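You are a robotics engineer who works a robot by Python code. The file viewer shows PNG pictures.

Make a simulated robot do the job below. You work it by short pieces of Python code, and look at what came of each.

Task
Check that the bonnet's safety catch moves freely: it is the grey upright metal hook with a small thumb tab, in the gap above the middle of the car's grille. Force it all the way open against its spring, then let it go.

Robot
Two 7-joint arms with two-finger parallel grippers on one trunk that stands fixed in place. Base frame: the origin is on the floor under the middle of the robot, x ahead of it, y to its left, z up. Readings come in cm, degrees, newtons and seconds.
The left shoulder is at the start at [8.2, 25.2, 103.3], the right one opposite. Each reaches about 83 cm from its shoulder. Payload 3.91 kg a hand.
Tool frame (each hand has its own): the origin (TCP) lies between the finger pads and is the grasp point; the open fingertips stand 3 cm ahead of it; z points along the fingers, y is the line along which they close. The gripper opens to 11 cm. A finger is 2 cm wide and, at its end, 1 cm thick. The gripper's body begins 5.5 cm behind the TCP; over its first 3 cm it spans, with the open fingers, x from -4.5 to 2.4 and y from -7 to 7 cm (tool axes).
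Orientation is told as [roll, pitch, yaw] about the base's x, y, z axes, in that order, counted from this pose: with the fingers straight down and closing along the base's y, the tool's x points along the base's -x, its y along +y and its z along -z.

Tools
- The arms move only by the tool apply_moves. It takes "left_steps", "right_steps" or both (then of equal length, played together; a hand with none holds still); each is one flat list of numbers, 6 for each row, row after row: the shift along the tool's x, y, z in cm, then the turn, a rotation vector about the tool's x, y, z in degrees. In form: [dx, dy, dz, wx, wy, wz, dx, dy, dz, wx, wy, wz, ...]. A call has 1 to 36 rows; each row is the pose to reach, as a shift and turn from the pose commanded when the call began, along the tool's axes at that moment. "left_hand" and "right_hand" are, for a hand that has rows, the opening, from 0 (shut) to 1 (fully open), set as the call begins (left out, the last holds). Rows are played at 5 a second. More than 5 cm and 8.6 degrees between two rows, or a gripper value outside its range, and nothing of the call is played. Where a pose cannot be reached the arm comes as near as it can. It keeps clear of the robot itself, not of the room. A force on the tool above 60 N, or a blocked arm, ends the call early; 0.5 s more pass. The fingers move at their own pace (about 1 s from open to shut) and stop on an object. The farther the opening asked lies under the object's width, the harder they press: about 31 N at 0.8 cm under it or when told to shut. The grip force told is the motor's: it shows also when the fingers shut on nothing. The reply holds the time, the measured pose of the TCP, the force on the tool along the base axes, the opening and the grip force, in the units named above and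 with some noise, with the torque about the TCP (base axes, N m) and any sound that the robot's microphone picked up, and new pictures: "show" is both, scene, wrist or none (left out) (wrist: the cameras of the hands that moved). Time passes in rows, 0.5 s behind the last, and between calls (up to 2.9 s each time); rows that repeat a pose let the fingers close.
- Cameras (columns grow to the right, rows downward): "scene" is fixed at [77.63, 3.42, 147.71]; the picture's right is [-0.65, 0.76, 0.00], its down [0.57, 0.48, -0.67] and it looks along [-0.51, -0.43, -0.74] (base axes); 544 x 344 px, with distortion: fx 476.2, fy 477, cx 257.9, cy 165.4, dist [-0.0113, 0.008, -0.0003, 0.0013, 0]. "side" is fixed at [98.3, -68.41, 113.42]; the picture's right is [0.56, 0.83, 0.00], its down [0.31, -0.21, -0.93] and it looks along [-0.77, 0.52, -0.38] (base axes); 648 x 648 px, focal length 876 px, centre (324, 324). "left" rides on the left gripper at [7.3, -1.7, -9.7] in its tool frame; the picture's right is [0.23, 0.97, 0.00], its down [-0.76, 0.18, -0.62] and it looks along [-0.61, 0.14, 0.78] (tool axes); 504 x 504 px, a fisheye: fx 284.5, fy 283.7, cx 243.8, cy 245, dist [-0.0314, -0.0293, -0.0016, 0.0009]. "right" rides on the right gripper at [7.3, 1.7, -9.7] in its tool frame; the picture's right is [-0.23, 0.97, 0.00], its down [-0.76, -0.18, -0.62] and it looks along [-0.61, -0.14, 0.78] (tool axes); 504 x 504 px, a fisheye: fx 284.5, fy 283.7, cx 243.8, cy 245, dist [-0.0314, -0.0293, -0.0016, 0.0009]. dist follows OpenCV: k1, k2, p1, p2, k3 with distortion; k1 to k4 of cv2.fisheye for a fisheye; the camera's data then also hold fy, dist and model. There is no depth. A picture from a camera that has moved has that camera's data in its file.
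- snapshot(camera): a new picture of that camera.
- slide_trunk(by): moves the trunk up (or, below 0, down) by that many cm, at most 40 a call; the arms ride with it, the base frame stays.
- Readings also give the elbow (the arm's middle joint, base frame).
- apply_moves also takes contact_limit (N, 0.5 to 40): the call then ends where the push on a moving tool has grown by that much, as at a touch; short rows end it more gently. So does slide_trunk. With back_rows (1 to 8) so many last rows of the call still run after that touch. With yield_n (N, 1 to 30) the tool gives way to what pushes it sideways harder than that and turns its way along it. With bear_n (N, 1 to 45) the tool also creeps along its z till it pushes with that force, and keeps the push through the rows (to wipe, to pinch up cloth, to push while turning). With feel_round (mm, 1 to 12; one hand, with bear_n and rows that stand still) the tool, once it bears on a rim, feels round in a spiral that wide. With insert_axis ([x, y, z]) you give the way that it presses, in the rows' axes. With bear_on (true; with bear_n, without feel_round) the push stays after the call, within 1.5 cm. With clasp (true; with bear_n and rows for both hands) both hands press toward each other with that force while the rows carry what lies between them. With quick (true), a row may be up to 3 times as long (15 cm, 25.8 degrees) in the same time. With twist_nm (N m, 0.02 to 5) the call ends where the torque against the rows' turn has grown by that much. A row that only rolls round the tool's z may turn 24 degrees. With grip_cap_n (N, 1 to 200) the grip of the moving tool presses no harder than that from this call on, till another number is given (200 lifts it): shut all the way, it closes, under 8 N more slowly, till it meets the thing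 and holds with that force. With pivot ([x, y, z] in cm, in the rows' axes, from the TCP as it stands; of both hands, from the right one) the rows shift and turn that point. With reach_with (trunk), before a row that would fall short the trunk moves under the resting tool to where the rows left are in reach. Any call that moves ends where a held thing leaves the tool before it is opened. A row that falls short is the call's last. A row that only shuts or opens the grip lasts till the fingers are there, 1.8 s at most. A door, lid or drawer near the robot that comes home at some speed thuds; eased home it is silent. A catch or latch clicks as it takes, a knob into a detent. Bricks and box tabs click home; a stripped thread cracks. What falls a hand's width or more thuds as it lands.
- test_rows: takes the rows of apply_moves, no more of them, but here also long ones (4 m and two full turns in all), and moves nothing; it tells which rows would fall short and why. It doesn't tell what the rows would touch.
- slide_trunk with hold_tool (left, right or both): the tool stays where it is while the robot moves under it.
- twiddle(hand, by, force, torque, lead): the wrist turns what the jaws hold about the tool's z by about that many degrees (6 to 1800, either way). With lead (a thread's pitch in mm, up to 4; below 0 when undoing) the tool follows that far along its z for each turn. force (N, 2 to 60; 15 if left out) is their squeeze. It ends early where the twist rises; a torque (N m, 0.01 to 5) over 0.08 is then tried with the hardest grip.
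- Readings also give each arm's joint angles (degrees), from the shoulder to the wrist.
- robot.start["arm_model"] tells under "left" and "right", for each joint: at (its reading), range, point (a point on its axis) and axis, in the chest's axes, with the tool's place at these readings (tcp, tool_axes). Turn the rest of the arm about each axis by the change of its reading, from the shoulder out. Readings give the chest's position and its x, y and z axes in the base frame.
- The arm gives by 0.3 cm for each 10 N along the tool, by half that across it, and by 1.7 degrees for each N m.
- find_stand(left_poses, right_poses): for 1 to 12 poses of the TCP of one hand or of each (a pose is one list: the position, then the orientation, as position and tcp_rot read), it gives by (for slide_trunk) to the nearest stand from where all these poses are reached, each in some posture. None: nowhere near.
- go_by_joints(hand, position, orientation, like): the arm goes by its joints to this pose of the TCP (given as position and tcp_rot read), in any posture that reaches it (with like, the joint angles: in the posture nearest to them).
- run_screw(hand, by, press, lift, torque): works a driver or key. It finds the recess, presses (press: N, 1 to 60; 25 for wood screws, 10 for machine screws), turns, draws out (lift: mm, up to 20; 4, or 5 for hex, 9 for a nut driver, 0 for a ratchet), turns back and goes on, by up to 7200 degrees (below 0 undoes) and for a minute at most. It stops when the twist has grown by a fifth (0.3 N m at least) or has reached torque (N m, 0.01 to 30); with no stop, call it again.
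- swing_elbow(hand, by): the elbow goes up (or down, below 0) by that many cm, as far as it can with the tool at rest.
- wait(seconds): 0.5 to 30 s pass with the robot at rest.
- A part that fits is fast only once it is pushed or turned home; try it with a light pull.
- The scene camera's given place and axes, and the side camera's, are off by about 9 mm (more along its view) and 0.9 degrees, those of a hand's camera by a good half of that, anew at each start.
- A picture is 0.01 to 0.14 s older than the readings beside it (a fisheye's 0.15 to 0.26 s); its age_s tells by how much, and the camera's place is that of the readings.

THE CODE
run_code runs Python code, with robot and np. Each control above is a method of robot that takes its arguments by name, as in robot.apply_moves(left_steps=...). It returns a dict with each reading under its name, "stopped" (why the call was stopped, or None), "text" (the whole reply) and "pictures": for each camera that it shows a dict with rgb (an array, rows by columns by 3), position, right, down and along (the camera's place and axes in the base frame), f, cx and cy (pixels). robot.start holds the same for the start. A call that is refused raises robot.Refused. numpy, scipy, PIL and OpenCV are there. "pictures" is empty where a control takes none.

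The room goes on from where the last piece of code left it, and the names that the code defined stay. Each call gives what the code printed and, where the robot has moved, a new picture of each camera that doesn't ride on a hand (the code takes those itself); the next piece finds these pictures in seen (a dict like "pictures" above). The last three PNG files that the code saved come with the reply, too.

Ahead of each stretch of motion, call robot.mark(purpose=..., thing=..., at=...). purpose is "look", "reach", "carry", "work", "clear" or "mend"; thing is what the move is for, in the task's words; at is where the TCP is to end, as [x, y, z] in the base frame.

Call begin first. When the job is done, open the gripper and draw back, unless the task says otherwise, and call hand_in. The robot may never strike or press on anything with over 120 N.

Request:
begin()

```text
The code runs in /workdir/runs/start0.
t: 0.0
left_position: [42.59, -7.62, 104.82]
left_tcp_rot: [0.1, 0.0, 0.0]
left_ft_force: [0.1, -0.4, -0.2]
left_ft_torque: [0.05, -0.02, 0.01]
left_width: 11.0
left_gripper_force: 0.2
left_joint angles: [134.0, -4.0, -64.8, 83.6, 98.2, -115.2, 91.8]
left_elbow: [40.52, 20.06, 110.43]
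right_position: [31.23, -42.72, 106.87]
right_tcp_rot: [0.0, -0.1, 0.0]
right_ft_force: [0.7, -0.8, -0.3]
right_ft_torque: [-0.01, 0.02, 0.01]
right_width: 10.97
right_gripper_force: 0.0
right_joint angles: [60.7, 126.1, -4.8, 121.3, 130.7, -93.4, 22.2]
right_elbow: [2.13, -52.09, 121.63]
trunk travel left (down, up): [-29.4, 22.0]
chest position: [6.46, -0.09, 104.44]
chest axes: [[0.8298, 0.0, -0.5581], [0.0, 1.0, 0.0], [0.5581, 0.0, 0.8298]]
at 0 s; pictures: scene, side
```

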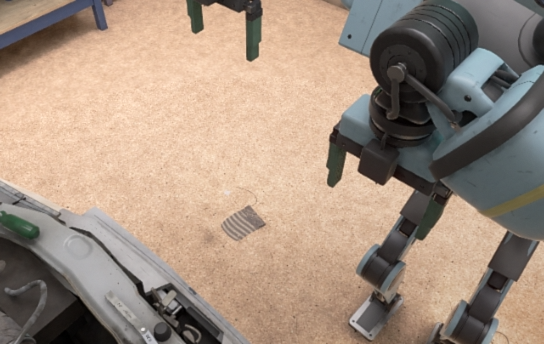

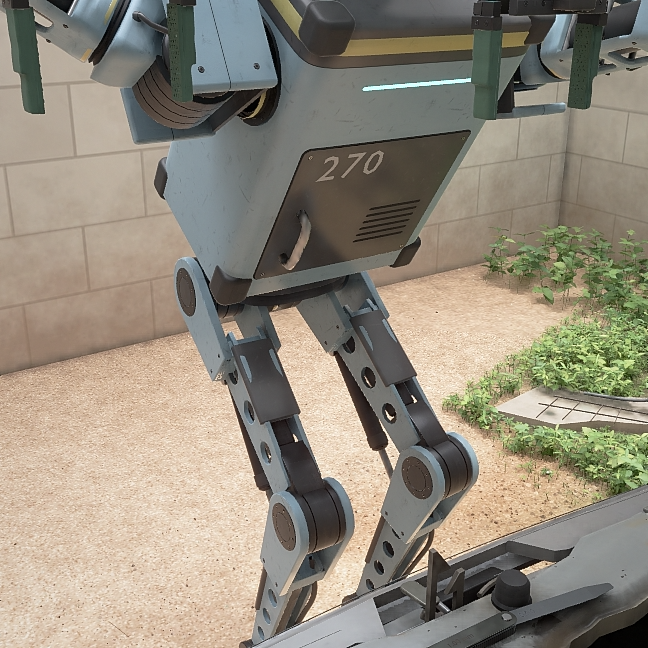

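```python
from PIL import Image
import cv2, json
print(robot.start.keys())
P={}
for c in ['scene','side','left','right']:
    r=robot.snapshot(camera=c)
    p=r['pictures'][c]; P[c]=p
    print(c,{k:v for k,v in p.items() if k!='rgb'})
    Image.fromarray(p['rgb']).save(f'{c}0.png')
def crop(p,box,s,name):
    im=Image.fromarray(p['rgb']).crop(box); im=im.resize((im.width*s,im.height*s),Image.BICUBIC); im.save(name)
crop(P['scene'],(100,240,260,344),6,'a.png')
crop(P['side'],(370,510,570,648),5,'b.png')
Image.fromarray(np.hstack([P['left']['rgb'],P['right']['rgb']])).save('c.png')
print(robot.start['arm_model'])
```

```text
dict_keys(['stopped', 'text', 't', 'left_position', 'left_tcp_rot', 'left_ft_force', 'left_ft_torque', 'left_width', 'left_gripper_force', 'left_joint angles', 'left_elbow', 'right_position', 'right_tcp_rot', 'right_ft_force', 'right_ft_torque', 'right_width', 'right_gripper_force', 'right_joint angles', 'right_elbow', 'trunk travel left (down, up)', 'chest position', 'chest axes', 'pictures', 'arm_model'])
scene {'position': array([ 77.63,   3.42, 147.71]), 'right': array([-0.6503,  0.7596,  0.    ]), 'down': array([ 0.5653,  0.484 , -0.668 ]), 'along': array([-0.5074, -0.4344, -0.7442]), 'f': 476.2, 'cx': 257.9, 'cy': 165.4, 'fy': 477.0, 'dist': array([-0.0113,  0.008 , -0.0003,  0.0013,  0.    ]), 'model': 'radial', 'age_s': 0.067}
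side {'position': array([ 98.3 , -68.41, 113.42]), 'right': array([0.5617, 0.8274, 0.    ]), 'down': array([ 0.3127, -0.2123, -0.9258]), 'along': array([-0.766,  0.52 , -0.378]), 'f': 876.3, 'cx': 324.0, 'cy': 324.0, 'age_s': 0.087}
left {'position': array([ 35.31,  -9.23, 114.62]), 'right': array([-2.281e-01,  9.737e-01, -7.000e-04]), 'down': array([0.7603, 0.1786, 0.6244]), 'along': array([ 0.6081,  0.1419, -0.781 ]), 'f': 284.5, 'cx': 243.8, 'cy': 245.0, 'fy': 283.7, 'dist': array([-0.0314, -0.0293, -0.0016,  0.0009]), 'model': 'fisheye', 'age_s': 0.259}
right {'position': array([ 23.86, -41.12, 116.42]), 'right': array([2.284e-01, 9.735e-01, 4.000e-04]), 'down': array([ 0.7612, -0.1788,  0.6233]), 'along': array([ 0.6069, -0.1421, -0.7819]), 'f': 284.5, 'cx': 243.8, 'cy': 245.0, 'fy': 283.7, 'dist': array([-0.0314, -0.0293, -0.0016,  0.0009]), 'model': 'fisheye', 'age_s': 0.197}
{'left': {'at': [134.04, -4.05, -64.78, 83.62, 98.18, -115.17, 91.78], 'range': [[-66.0, 170.0], [-23.0, 147.0], [-147.0, 147.0], [2.0, 144.0], [-164.0, 164.0], [-115.0, 115.0], [-172.0, 172.0]], 'point': [[2.0, 18.2, 0.0], [2.0, 25.2, 0.0], [9.16, 24.5, 6.92], [24.84, 20.14, 23.86], [24.53, 11.34, 29.16], [19.09, -7.56, 36.21], [22.16, -7.56, 31.64]], 'axis': [[0.0, -1.0, 0.0], [-0.6951, 0.0, 0.7189], [-0.7171, 0.0706, -0.6934], [0.6072, -0.4251, -0.6713], [0.2604, 0.9046, -0.3374], [-0.8295, 0.0307, -0.5577], [-0.558, 0.0, 0.8299]], 'slides': [False, False, False, False, False, False, False], 'tcp': [29.7, -7.56, 20.44], 'tool_axes': [[-0.8299, -0.0003, -0.558], [-0.0002, 1.0, -0.0001], [0.558, 0.0, -0.8299]]}, 'right': {'at': [60.7, 126.1, -4.79, 121.28, 130.73, -93.35, 22.25], 'range': [[-66.0, 170.0], [-23.0, 147.0], [-147.0, 147.0], [2.0, 144.0], [-164.0, 164.0], [-115.0, 115.0], [-172.0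, 172.0]], 'point': [[2.0, -18.2, 0.0], [2.0, -25.2, 0.0], [-3.13, -33.27, 2.88], [-13.46, -52.24, 12.1], [-6.71, -50.68, 19.7], [8.62, -42.79, 31.49], [11.69, -42.79, 26.93]], 'axis': [[0.0, -1.0, 0.0], [-0.4893, 0.0, -0.8721], [-0.5138, -0.808, 0.2883], [-0.6613, 0.5871, 0.4669], [0.7339, 0.3775, 0.5647], [0.3138, -0.9257, 0.211], [0.5585, 0.0002, -0.8295]], 'slides': [False, False, False, False, False, False, False], 'tcp': [19.23, -42.79, 15.73], 'tool_axes': [[-0.8295, 0.0005, -0.5585], [0.0003, 1.0, 0.0004], [0.5585, 0.0002, -0.8295]]}}
at 0 s; pictures: a.png, b.png, c.png
```

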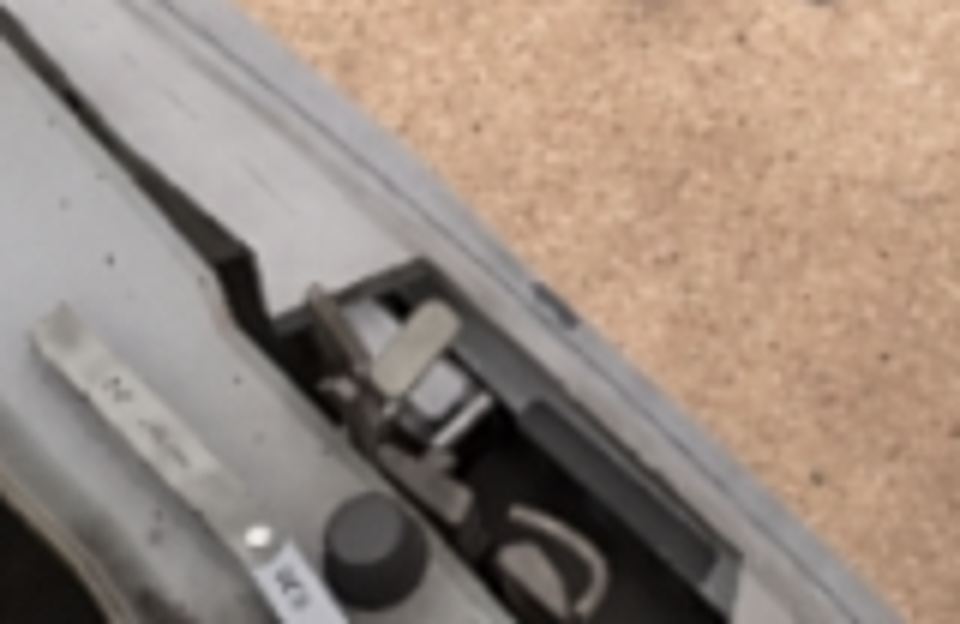

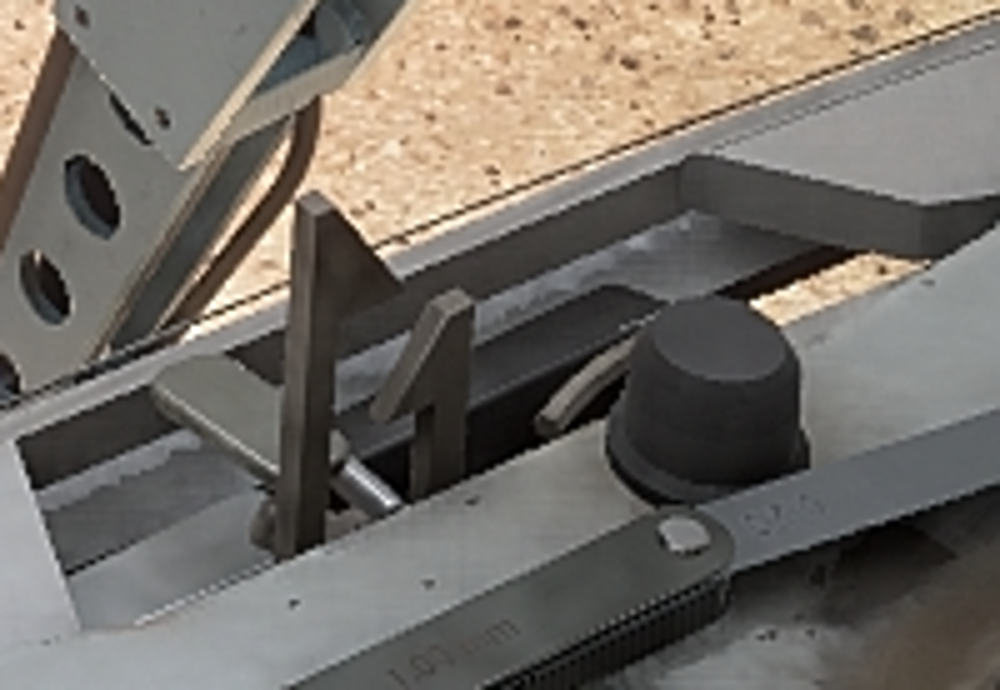

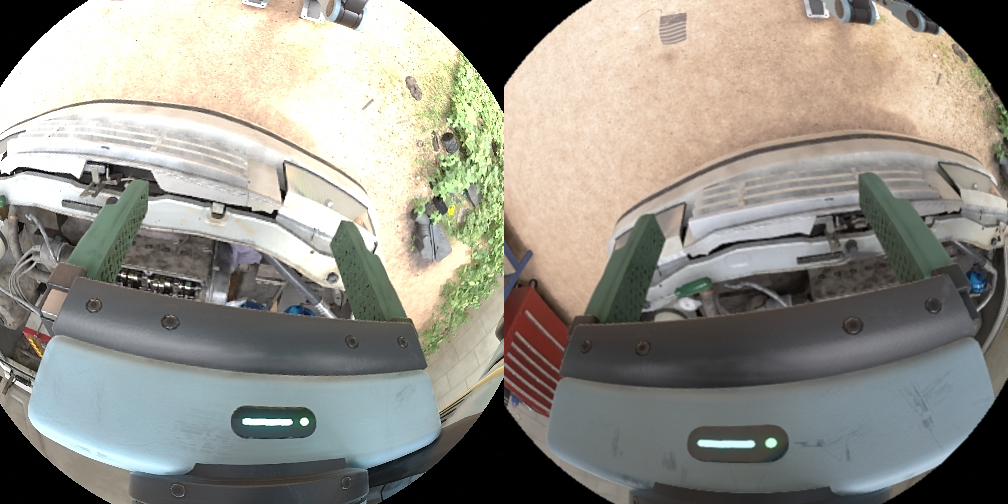

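```python
crop(P['left'],(60,140,160,220),10,'a.png')
crop(P['right'],(295,195,385,275),10,'b.png')
crop(P['scene'],(135,275,205,335),14,'c.png')
```

```text
at 0 s; pictures: a.png, b.png, c.png
```

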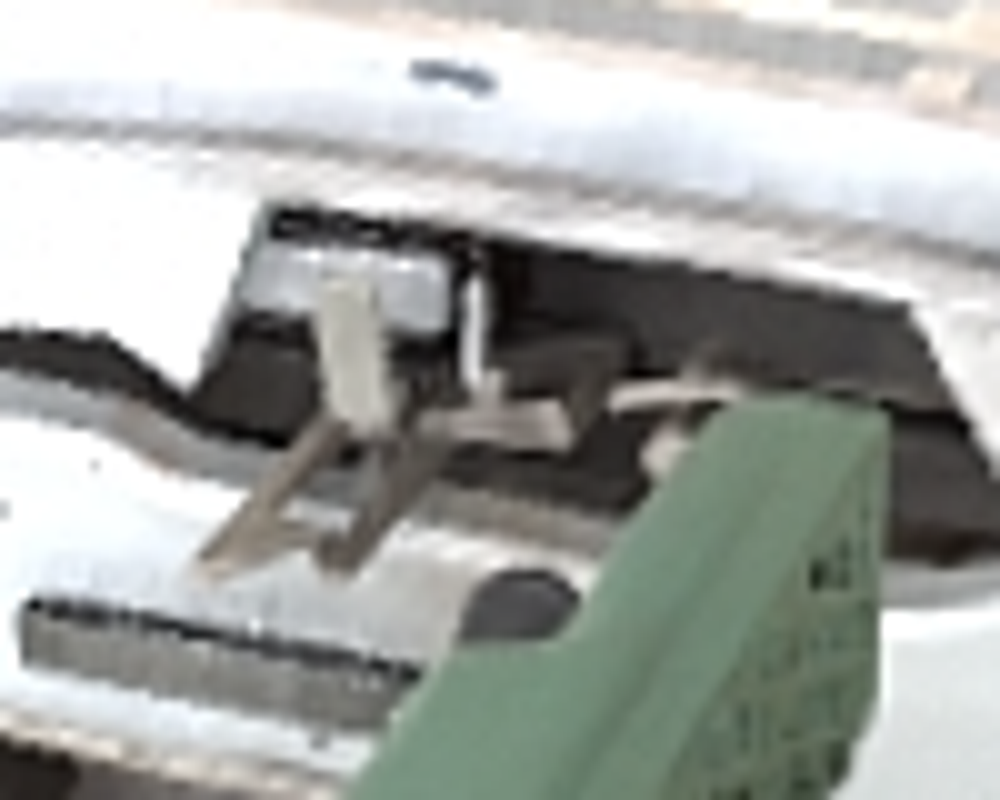

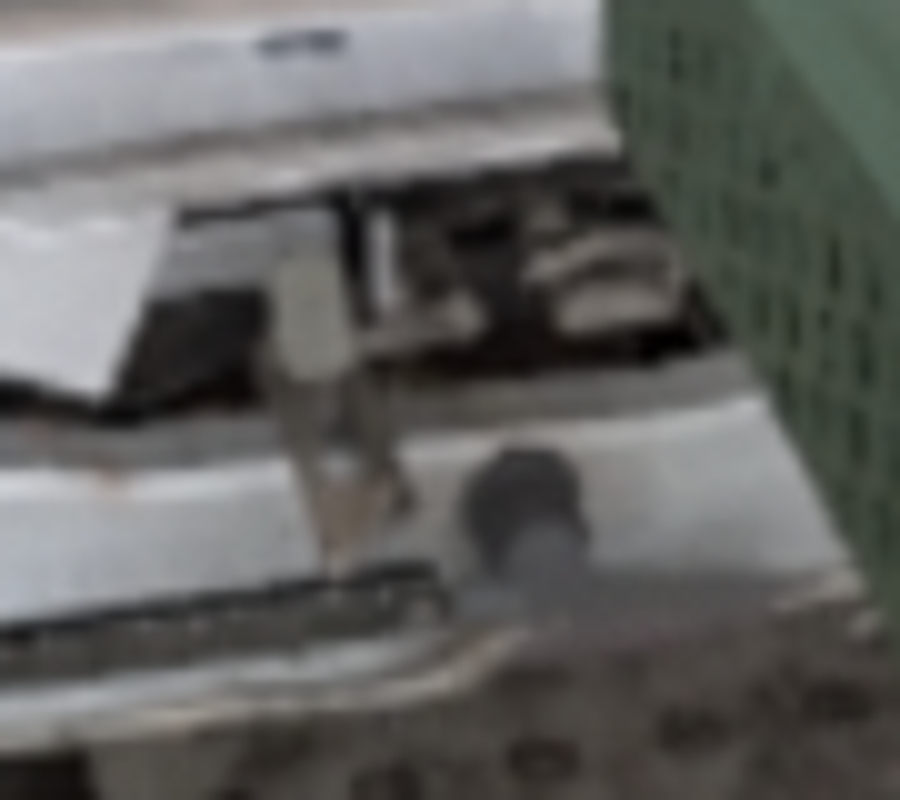

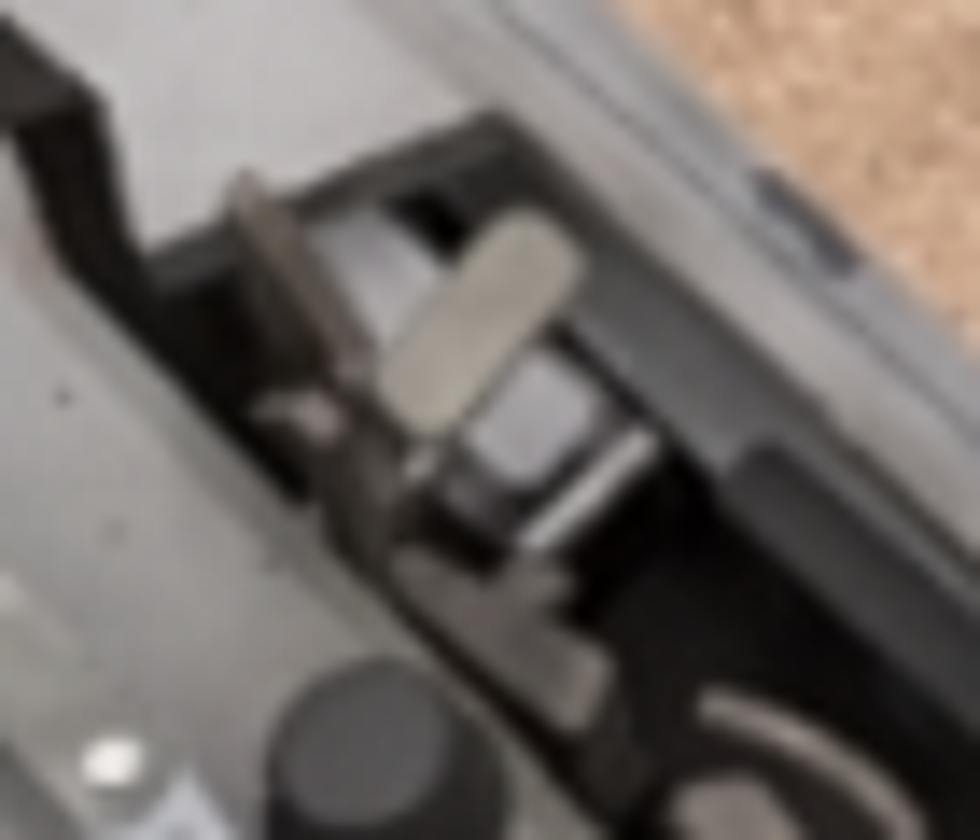

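```python
from scipy.optimize import least_squares
from scipy.spatial.transform import Rotation as Rot
def camR(p): return np.array([p['right'],p['down'],p['along']])
def proj(p,X,dp=None):
    X=np.atleast_2d(np.array(X,float)); R=camR(p); c=np.array(p['position'],float)
    if dp is not None:
        c=c+dp[:3]; R=Rot.from_rotvec(np.radians(dp[3:])).as_matrix()@R
    Y=(X-c)@R.T
    K=np.array([[p['f'],0,p['cx']],[0,p.get('fy',p['f']),p['cy']],[0,0,1.]])
    if p.get('model')=='fisheye':
        uv,_=cv2.fisheye.projectPoints(Y.reshape(-1,1,3),np.zeros(3),np.zeros(3),K,np.array(p['dist'],float))
    else:
        uv,_=cv2.projectPoints(Y.reshape(-1,1,3),np.zeros(3),np.zeros(3),K,np.array(p.get('dist',np.zeros(5)),float))
    return uv.reshape(-1,2)
def ray(p,uv):
    K=np.array([[p['f'],0,p['cx']],[0,p.get('fy',p['f']),p['cy']],[0,0,1.]])
    a=np.array(uv,float).reshape(1,1,2)
    if p.get('model')=='fisheye': n=cv2.fisheye.undistortPoints(a,K,np.array(p['dist'],float))
    else: n=cv2.undistortPoints(a,K,np.array(p.get('dist',np.zeros(5)),float))
    d=camR(p).T@np.array([*n.ravel(),1]); return np.array(p['position'],float),d/np.linalg.norm(d)
def tri(obs,PP=None):
    PP=PP or P
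    A=np.zeros((3,3));b=np.zeros(3)
    for c,uv in obs.items():
        o,d=ray(PP[c],uv); M=np.eye(3)-np.outer(d,d); A+=M;b+=M@o
    X=np.linalg.solve(A,b); return X
sc=lambda x,y:(135+x/14-.5,275+y/14-.5)
sc6=lambda x,y:(100+x/6-.5,240+y/6-.5)
sd=lambda x,y:(370+x/5-.5,510+y/5-.5)
lf=lambda x,y:(60+x/10-.5,140+y/10-.5)
rt=lambda x,y:(295+x/10-.5,195+y/10-.5)
F={
'talltop':dict(scene=sc(245,187),side=sd(313,202),left=lf(210,570),right=rt(338,562)),
'shorttop':dict(scene=sc(318,415),side=sd(453,298),left=lf(335,565),right=rt(400,505)),
'tabend':dict(scene=sc(550,232),side=sd(180,368),left=lf(345,277),right=rt(303,255)),
'bump':dict(scene=sc(365,745),side=sd(718,338),right=rt(545,558)),
'gapcornerR':dict(scene=sc(495,108),side=sd(15,440),left=lf(265,203),right=rt(175,210)),
'gapcornerL':dict(scene=sc6(742,553),side=sd(692,155),left=lf(908,303)),
'rivet':dict(scene=sc(112,762),side=sd(685,532)),
'tallnose':dict(scene=sc(352,370),side=sd(402,285)),
'pinend':dict(scene=sc(645,435),left=lf(475,275),right=rt(380,215)),
'tabroot':dict(scene=sc(405,408),left=lf(368,432),right=rt(322,375)),
'emblem':dict(scene=sc(805,222),left=lf(453,75),right=rt(302,43)),
}
for k,o in F.items():
    X=tri(o); print(k,X.round(2),{c:(proj(P[c],X)[0]-o[c]).round(1).tolist() for c in o})
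def BA(F,PP,sig={}):
    cams=list(PP); ks=list(F)
    x0=np.concatenate([np.zeros(6*len(cams))]+[tri(F[k],PP) for k in ks])
    def res(x):
        r=[]
        for i,c in enumerate(cams):
            s=0.55 if PP[c].get('model')=='fisheye' else 1
            r+=list(x[6*i:6*i+3]/(0.55*s))+list(x[6*i+3:6*i+6]/(0.52*s))
        for j,k in enumerate(ks):
            X=x[6*len(cams)+3*j:][:3]
            for c,uv in F[k].items():
                i=cams.index(c); r+=list((proj(PP[c],X,x[6*i:6*i+6])[0]-uv)/0.7)
        return np.array(r)
    s=least_squares(res,x0,loss='soft_l1')
    D={c:s.x[6*i:6*i+6] for i,c in enumerate(cams)}
    XX={k:s.x[6*len(cams)+3*j:][:3] for j,k in enumerate(ks)}
    for c in D: print(c,D[c].round(2))
    for k in XX: print(k,XX[k].round(2),{c:(proj(PP[c],XX[k],D[c])[0]-F[k][c]).round(1).tolist() for c in F[k]})
    return D,XX
D,XX=BA(F,P)
# averaged pictures
def avg(c,n=8):
    ims=[robot.snapshot(camera=c)['pictures'][c] for _ in range(n)]
    p=dict(ims[-1]); p['rgb']=np.mean([i['rgb'] for i in ims],0).round().astype(np.uint8); return p
ps=avg('side')
def crop2(p,box,s,name,g=0.7):
    a=(255*(p['rgb']/255.)**g).astype(np.uint8)
    im=Image.fromarray(a).crop(box); im=im.resize((im.width*s,im.height*s),Image.LANCZOS); im.save(name)
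crop2(ps,(390,540,490,630),10,'a.png')
```

```text
talltop [ 60.83 -33.31  75.86] {'scene': [2.5, 4.1], 'side': [6.5, -2.3], 'left': [-3.8, -3.4], 'right': [-1.3, 1.9]}
shorttop [ 61.64 -31.5   73.86] {'scene': [2.8, 3.5], 'side': [3.9, -1.2], 'left': [-3.0, -3.2], 'right': [-0.9, 2.5]}
tabend [ 57.44 -32.74  70.55] {'scene': [2.4, 3.5], 'side': [5.5, -2.6], 'left': [-2.7, -3.3], 'right': [-1.9, 2.4]}
bump [ 63.72 -28.6   73.42] {'scene': [2.3, 1.6], 'side': [1.0, -3.2], 'right': [-2.5, 0.9]}
gapcornerR [ 56.49 -35.08  69.6 ] {'scene': [2.0, 3.4], 'side': [6.0, -2.0], 'left': [-2.7, -3.6], 'right': [-1.6, 2.5]}
gapcornerL [ 57.06 -21.72  69.72] {'scene': [0.6, 3.4], 'side': [3.4, -2.9], 'left': [-3.5, -2.5]}
rivet [ 65.77 -31.45  72.59] {'scene': [-0.2, 0.7], 'side': [-1.3, -0.9]}
tallnose [ 60.98 -32.34  73.98] {'scene': [-0.1, 0.5], 'side': [-0.9, -0.6]}
pinend [ 58.01 -30.49  69.1 ] {'scene': [3.1, 3.0], 'left': [-2.2, -2.3], 'right': [-0.5, 2.8]}
tabroot [ 60.38 -32.12  71.05] {'scene': [2.2, 3.9], 'left': [-3.0, -3.3], 'right': [0.5, 2.8]}
emblem [ 54.37 -31.6   67.91] {'scene': [2.8, 3.0], 'left': [-2.2, -2.7], 'right': [-0.3, 3.1]}
scene [ 0.12  0.29 -0.18  0.46 -0.26 -0.13]
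side [ 0.22  0.51 -0.25  0.   -0.04  0.25]
left [-0.43 -0.09  0.08 -0.12  0.16 -0.23]
right [ 0.17 -0.11  0.04  0.2   0.08  0.04]
talltop [ 60.99 -33.18  75.58] {'scene': [-0.0, 0.3], 'side': [0.2, -0.1], 'left': [-1.1, -0.2], 'right': [-0.1, -0.4]}
shorttop [ 61.85 -31.24  73.65] {'scene': [0.6, 0.1], 'side': [-0.4, 0.2], 'left': [-0.0, 0.5], 'right': [0.9, 0.6]}
tabend [ 57.61 -32.55  70.21] {'scene': [0.2, 0.1], 'side': [0.1, -0.0], 'left': [0.0, -0.0], 'right': [-0.4, 0.1]}
bump [ 64.14 -28.2   73.13] {'scene': [-0.2, -0.2], 'side': [0.2, -0.1], 'right': [-0.2, -0.5]}
gapcornerR [ 56.63 -34.88  69.26] {'scene': [-0.1, -0.2], 'side': [0.2, 0.0], 'left': [-0.0, -0.4], 'right': [-0.1, 0.1]}
gapcornerL [ 57.14 -21.29  69.22] {'scene': [-0.3, 0.4], 'side': [-0.4, -0.1], 'left': [0.4, 0.2]}
rivet [ 66.01 -30.63  72.19] {'scene': [-0.0, 0.0], 'side': [-0.0, -0.0]}
tallnose [ 61.17 -31.54  73.57] {'scene': [0.1, -0.5], 'side': [0.1, 0.1]}
pinend [ 58.23 -30.48  68.4 ] {'scene': [0.2, -0.1], 'left': [0.3, 0.3], 'right': [-0.4, 0.0]}
tabroot [ 60.53 -32.09  70.51] {'scene': [-0.3, 0.2], 'left': [-0.5, -0.9], 'right': [0.9, 0.0]}
emblem [ 54.55 -31.58  67.2 ] {'scene': [0.0, -0.1], 'left': [0.3, -0.0], 'right': [-0.2, 0.2]}
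at 0 s; pictures: a.png
```

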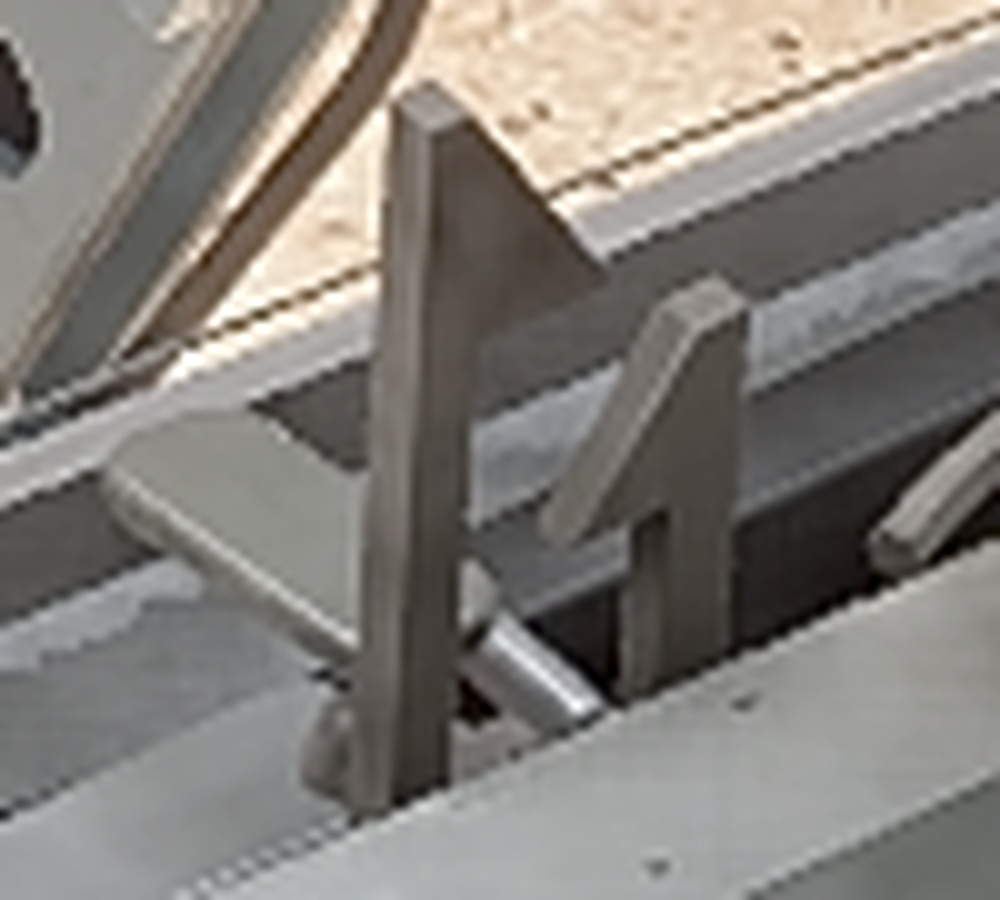

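```python
R0=np.diag([-1.,1,-1])
def Rof(rpy): return Rot.from_euler('xyz',rpy,degrees=True).as_matrix()@R0
cmd={'p':np.array(robot.start['right_position'],float),'R':Rof(robot.start['right_tcp_rot'])}
def rows(poses):
    out=[]
    for p,R in poses:
        out+=list(cmd['R'].T@(np.array(p)-cmd['p']))+list(Rot.from_matrix(cmd['R'].T@R).as_rotvec(degrees=True))
    return [float(v) for v in out]
def line(p1,R1,n,ease=True):
    rv=Rot.from_matrix(cmd['R'].T@R1).as_rotvec(); o=[]
    for i in range(1,n+1):
        t=i/n; s=t*t*(3-2*t) if ease else t
        o.append((cmd['p']+s*(np.array(p1)-cmd['p']),cmd['R']@Rot.from_rotvec(s*rv).as_matrix()))
    return o
path=line([58.5,-30.5,82.5],R0,16)
print(robot.test_rows(right_steps=rows(path+[([58.7,-30.3,72.5],R0),([58.7,-34,71],R0)]))['text'])
```

```text
every row is in reach
at 0 s; pictures: scene, side
```

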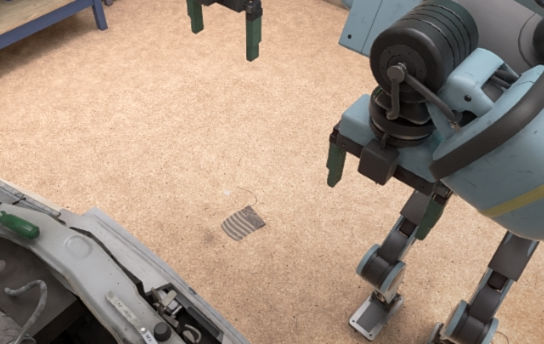

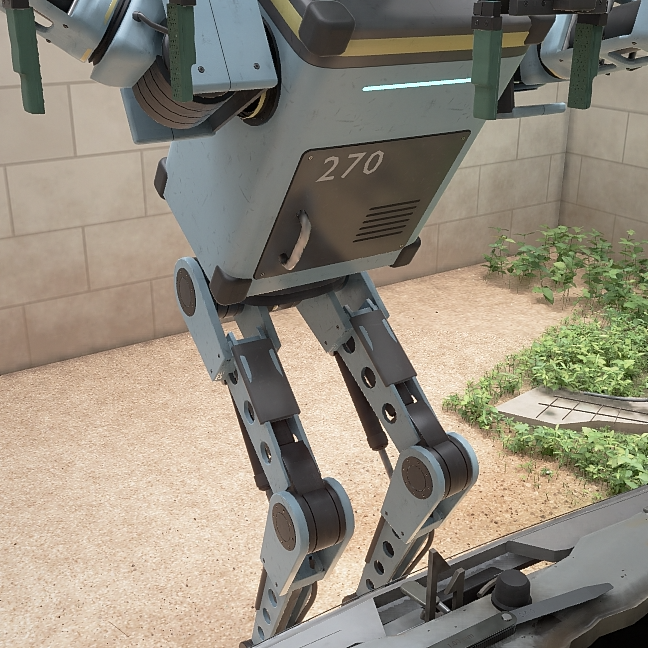

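```python
def go(path,**kw):
    r=robot.apply_moves(right_steps=rows(path),**kw)
    if r['stopped'] is None: cmd['p'],cmd['R']=np.array(path[-1][0],float),path[-1][1]
    else: cmd['p'],cmd['R']=np.array(r['right_position'],float),Rof(r['right_tcp_rot'])
    print('\n'.join(l for l in r['text'].split('\n') if not l.startswith('left')))
    return r
robot.mark(purpose='reach',thing="bonnet's safety catch",at=[58.5,-30.5,82.5])
r=go(path,right_hand=0.55)
p1=avg('right',6); s1=avg('side',6)
Image.fromarray(p1['rgb']).save('a.png')
u,v=proj(p1,[60,-31,71])[0].astype(int); print(u,v)
box1=(u-60,v-60,u+60,v+60)
crop2(p1,box1,8,'b.png',0.8)
```

```text
t: 3.7
right_position: [58.52, -30.56, 82.32]
right_tcp_rot: [0.0, -0.1, -0.1]
right_ft_force: [0.1, -0.9, -0.1]
right_ft_torque: [0.02, -0.03, -0.01]
right_width: 6.02
right_gripper_force: 0.0
right_joint angles: [-32.2, 139.7, 48.8, 86.9, 111.0, -67.2, 35.7]
right_elbow: [33.35, -45.07, 112.23]
right joints allow a turn about the tool's z of: [140.0, -210.0]
trunk travel left (down, up): [-29.4, 22.0]
chest position: [6.61, -0.05, 104.28]
chest axes: [[0.8292, 0.0, -0.5589], [0.0, 1.0, -0.0001], [0.5589, 0.0001, 0.8292]]
242 170
at 4 s; pictures: scene, side, a.png, b.png
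```

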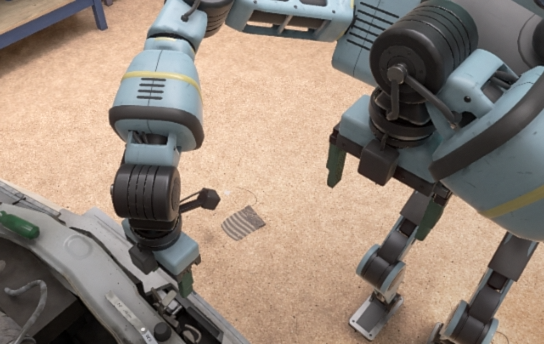

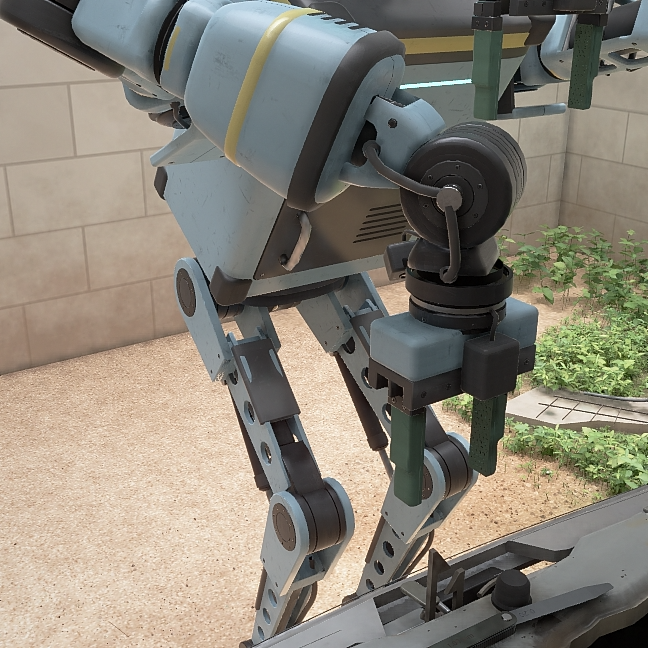

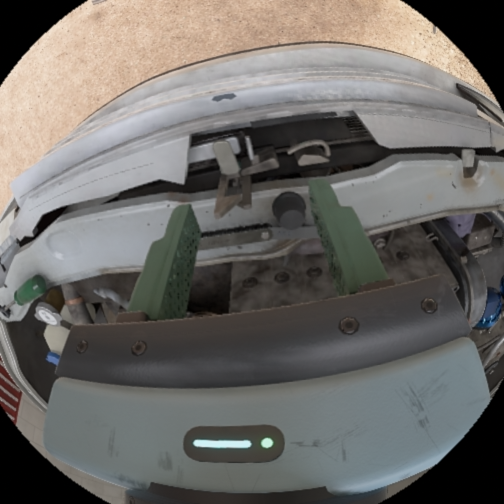

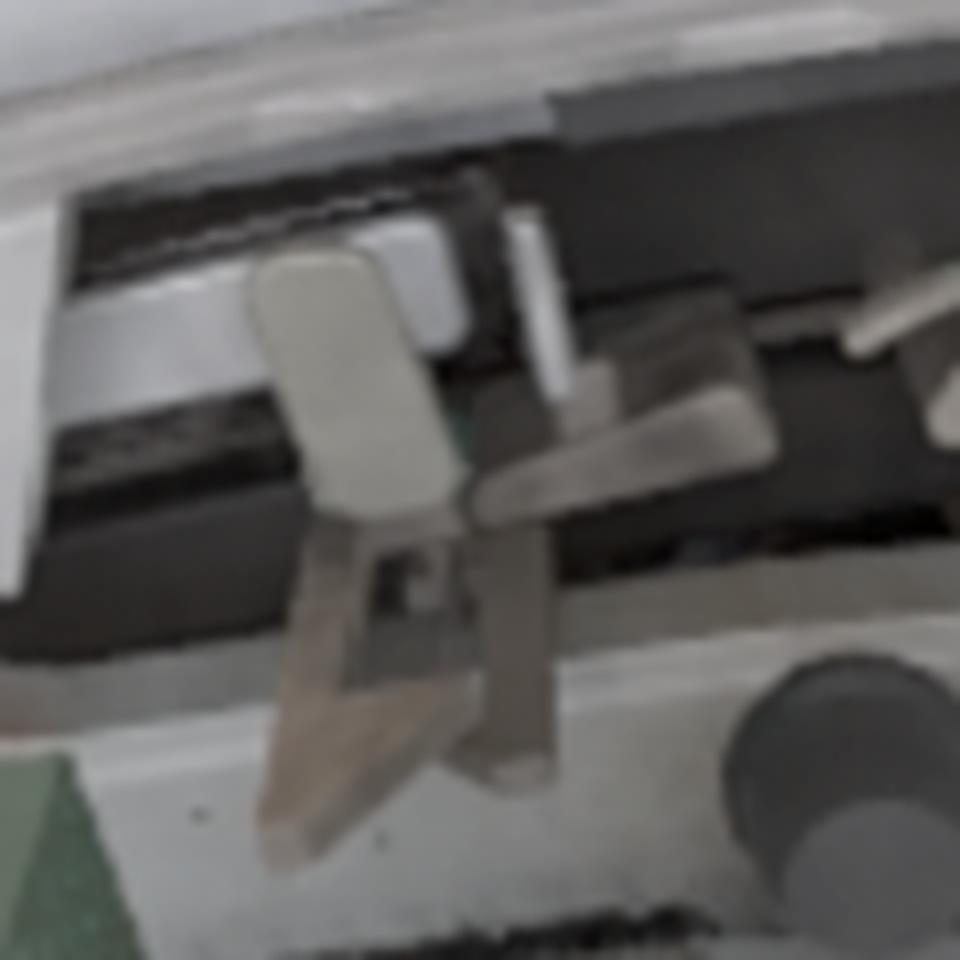

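```python
P['r1']=p1
r1=lambda x,y:(box1[0]+x/8-.5,box1[1]+y/8-.5)
s10=lambda x,y:(390+x/10-.5,540+y/10-.5)
F['talltop'].update(r1=r1(285,848),side=s10(428,105))
F['shorttop'].update(r1=r1(523,775),side=s10(700,303))
F['tabend'].update(r1=r1(305,250))
F['bump'].update(r1=r1(880,885))
F['gapcornerR'].update(r1=r1(65,200))
F['gapcornerL'].update(r1=(353,112))
F['tallnose'].update(r1=r1(470,695),side=s10(592,262))
F['pinend'].update(r1=r1(522,215))
F['tabroot'].update(r1=r1(392,515))
F['emblem'].update(r1=(223,97))
F['rivet'].update(r1=(265,236))
F['dot1']=dict(r1=r1(200,815),side=s10(657,865),scene=sc(63,397),left=lf(95,463))
D,XX=BA(F,P)
def corr(p,dp):
    q=dict(p); R=Rot.from_rotvec(np.radians(dp[3:])).as_matrix()@camR(p)
    q['position']=np.array(p['position'])+dp[:3]; q['right'],q['down'],q['along']=R; return q
PC={c:corr(P[c],D[c]) for c in P}
def onplane(p,uv,ax,val):
    o,d=ray(p,uv); return (o+d*(val-o[ax])/d[ax]).round(2)
print('tab outline'); 
for q in [(250,290),(270,258),(360,252),(385,275),(465,470),(315,500)]: print(q,onplane(PC['r1'],r1(*q),2,XX['tabroot'][2]-.1))
print('side, on hook back plane')
for q in [(432,130),(462,112),(607,270),(475,335),(470,520),(490,610),(390,810),(450,785)]: print(q,onplane(PC['side'],s10(*q),0,XX['talltop'][0]+.25))
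for x in (60,60.5,61): print('boss',onplane(PC['side'],s10(330,745),0,x))
for q in [(480,500),(740,390),(770,460)]: print('block',[onplane(PC['r1'],r1(*q),2,z) for z in (68,69)])
print('gap side',onplane(PC['r1'],r1(22,595),2,69.5))
# fingertips overlay
im=cv2.resize(s1['rgb'][400:530,370:530],None,fx=6,fy=6,interpolation=cv2.INTER_CUBIC)
T=np.array(r['right_position'])
for sy in (-1,1):
  for dx in (-1,1):
    for dy in (3.01,4.01):
        u,v=proj(PC['side'],T+[dx,sy*dy,-3])[0]; cv2.circle(im,(int((u+.5-370)*6),int((v+.5-400)*6)),3,(255,0,0),-1)
Image.fromarray(im).save('a.png')
crop2(p1,(205,125,285,205),12,'b.png',0.55)
```

```text
scene [ 0.15  0.26 -0.25  0.35 -0.46 -0.28]
side [ 0.02  0.41 -0.12 -0.19 -0.27  0.11]
left [-0.48 -0.06  0.14 -0.12  0.11 -0.21]
right [ 0.15 -0.01  0.09  0.18 -0.    0.  ]
r1 [ 0.08 -0.1  -0.12  0.07 -0.07  0.19]
talltop [ 60.83 -33.02  75.85] {'scene': [-0.2, 0.5], 'side': [0.4, -0.1], 'left': [-1.3, -0.1], 'right': [0.1, -0.1], 'r1': [-0.2, -0.2]}
shorttop [ 61.71 -31.16  73.91] {'scene': [0.1, 0.2], 'side': [-0.1, 0.1], 'left': [-0.4, 0.5], 'right': [0.7, 0.9], 'r1': [-0.1, -0.4]}
tabend [ 57.39 -32.35  70.46] {'scene': [0.5, 0.2], 'side': [0.3, -0.1], 'left': [0.2, -0.5], 'right': [-0.2, -0.1], 'r1': [-0.5, 0.3]}
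bump [ 63.99 -28.08  73.42] {'scene': [-0.4, -0.0], 'side': [0.2, -0.1], 'right': [-0.2, -0.2], 'r1': [-0.1, -0.2]}
gapcornerR [ 56.44 -34.7   69.55] {'scene': [-0.1, -0.1], 'side': [0.5, 0.0], 'left': [-0.1, -0.6], 'right': [0.1, 0.1], 'r1': [-0.4, -0.1]}
gapcornerL [ 57.04 -21.17  69.57] {'scene': [-0.5, 0.5], 'side': [-0.4, -0.1], 'left': [0.3, 0.6], 'r1': [0.0, -0.2]}
rivet [ 65.82 -30.49  72.43] {'scene': [0.0, 0.3], 'side': [0.0, -0.1], 'r1': [-0.2, -0.0]}
tallnose [ 60.87 -31.43  73.84] {'scene': [0.4, -1.0], 'side': [-0.1, 0.2], 'r1': [0.3, 0.2]}
pinend [ 58.03 -30.29  68.71] {'scene': [0.4, -0.1], 'left': [0.3, 0.2], 'right': [-0.1, 0.0], 'r1': [-0.1, 0.1]}
tabroot [ 60.32 -32.12  70.67] {'scene': [-0.9, -0.1], 'left': [-1.2, -1.5], 'right': [0.0, -0.2], 'r1': [0.6, 0.0]}
emblem [ 54.36 -31.45  67.49] {'scene': [-0.1, -0.3], 'left': [0.1, -0.3], 'right': [-0.3, 0.2], 'r1': [0.2, 0.1]}
dot1 [ 62.88 -34.82  71.55] {'r1': [0.8, 0.5], 'side': [-25.9, 0.2], 'scene': [0.8, -0.5], 'left': [13.3, 7.5]}
tab outline
(250, 290) [ 57.62 -32.92  70.57]
(270, 258) [ 57.34 -32.64  70.57]
(360, 252) [ 57.49 -31.78  70.57]
(385, 275) [ 57.79 -31.6   70.57]
(465, 470) [ 60.02 -31.34  70.57]
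(315, 500) [ 59.99 -32.9   70.57]
side, on hook back plane
(432, 130) [ 61.08 -33.24  75.88]
(462, 112) [ 61.08 -32.96  75.91]
(607, 270) [ 61.08 -31.47  73.94]
(475, 335) [ 61.08 -32.71  73.91]
(470, 520) [ 61.08 -32.64  72.28]
(490, 610) [ 61.08 -32.39  71.37]
(390, 810) [ 61.08 -33.25  69.99]
(450, 785) [ 61.08 -32.67  69.94]
boss [ 60.   -32.87  69.64]
boss [ 60.5  -33.33  70.2 ]
boss [ 61.   -33.79  70.77]
block [array([ 61.48, -31.55,  68.  ]), array([ 61.06, -31.44,  69.  ])]
block [array([ 60.77, -28.41,  68.  ]), array([ 60.37, -28.43,  69.  ])]
block [array([ 61.69, -28.23,  68.  ]), array([ 61.26, -28.26,  69.  ])]
gap side [ 60.72 -36.55  69.5 ]
at 4 s; pictures: a.png, b.png
```

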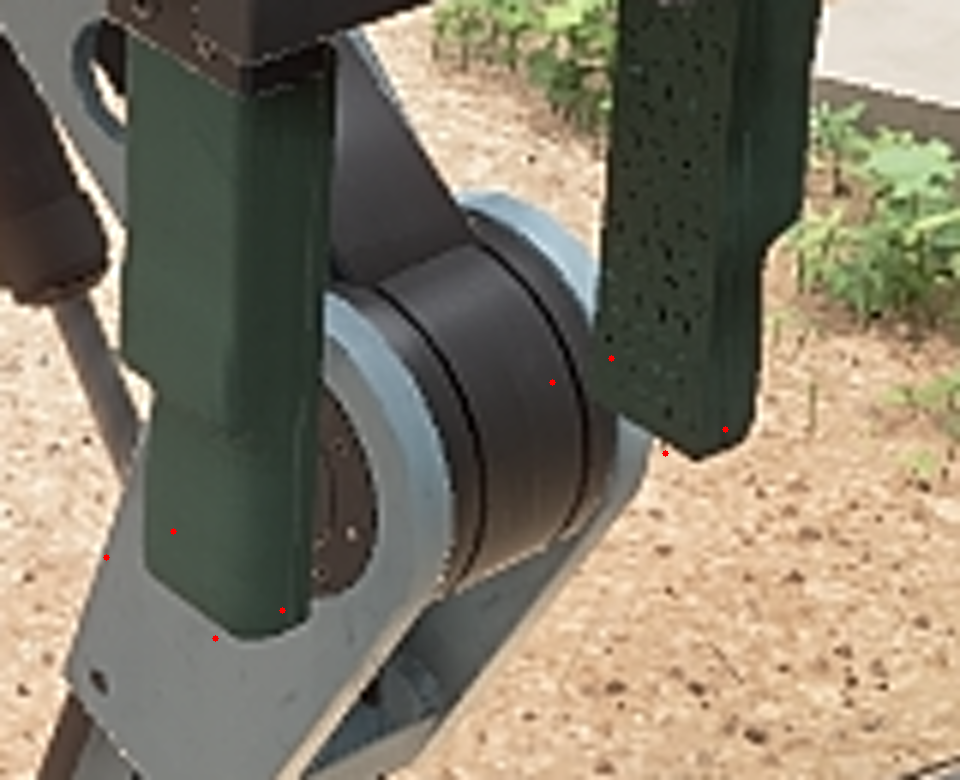

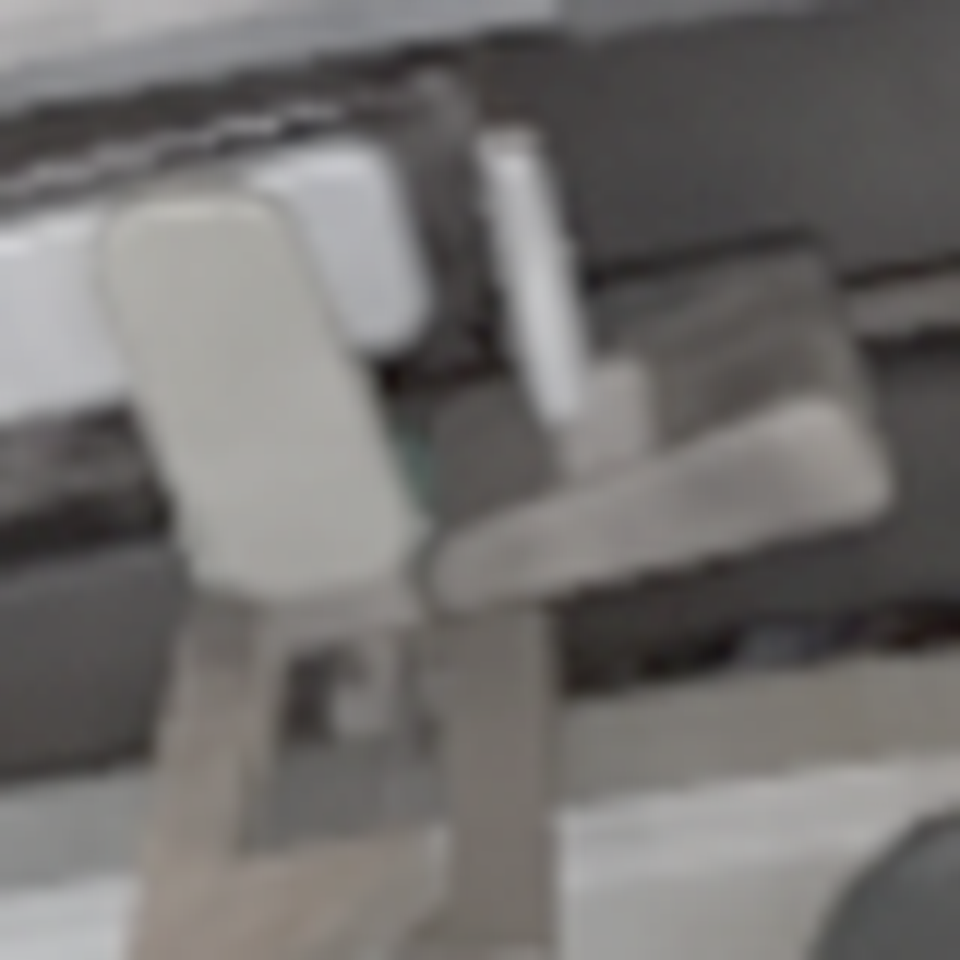

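```python
im=cv2.resize(p1['rgb'][160:250,150:360],None,fx=5,fy=5,interpolation=cv2.INTER_CUBIC)
for sy in (-1,1):
  for dx in (-1,1):
    for dy in (3.01,4.01):
        u,v=proj(P['r1'],T+[dx,sy*dy,-3])[0]; cv2.circle(im,(int((u+.5-150)*5),int((v+.5-160)*5)),2,(255,0,0),-1)
Image.fromarray(im).save('a.png')
c1=avg('scene',6)
im=cv2.resize(c1['rgb'][255:335,135:225],None,fx=10,fy=10,interpolation=cv2.INTER_CUBIC)
for sy in (1,):
  for dx in (-1,1):
    for dy in (3.01,4.01):
        u,v=proj(PC['scene'],T+[dx,sy*dy,-3])[0]; cv2.circle(im,(int((u+.5-135)*10),int((v+.5-255)*10)),3,(255,0,0),-1)
Image.fromarray(im).save('b.png')
print(T,p1['position'])
```

```text
[ 58.52 -30.56  82.32] [ 51.2  -28.85  91.98]
at 4 s; pictures: a.png, b.png
```

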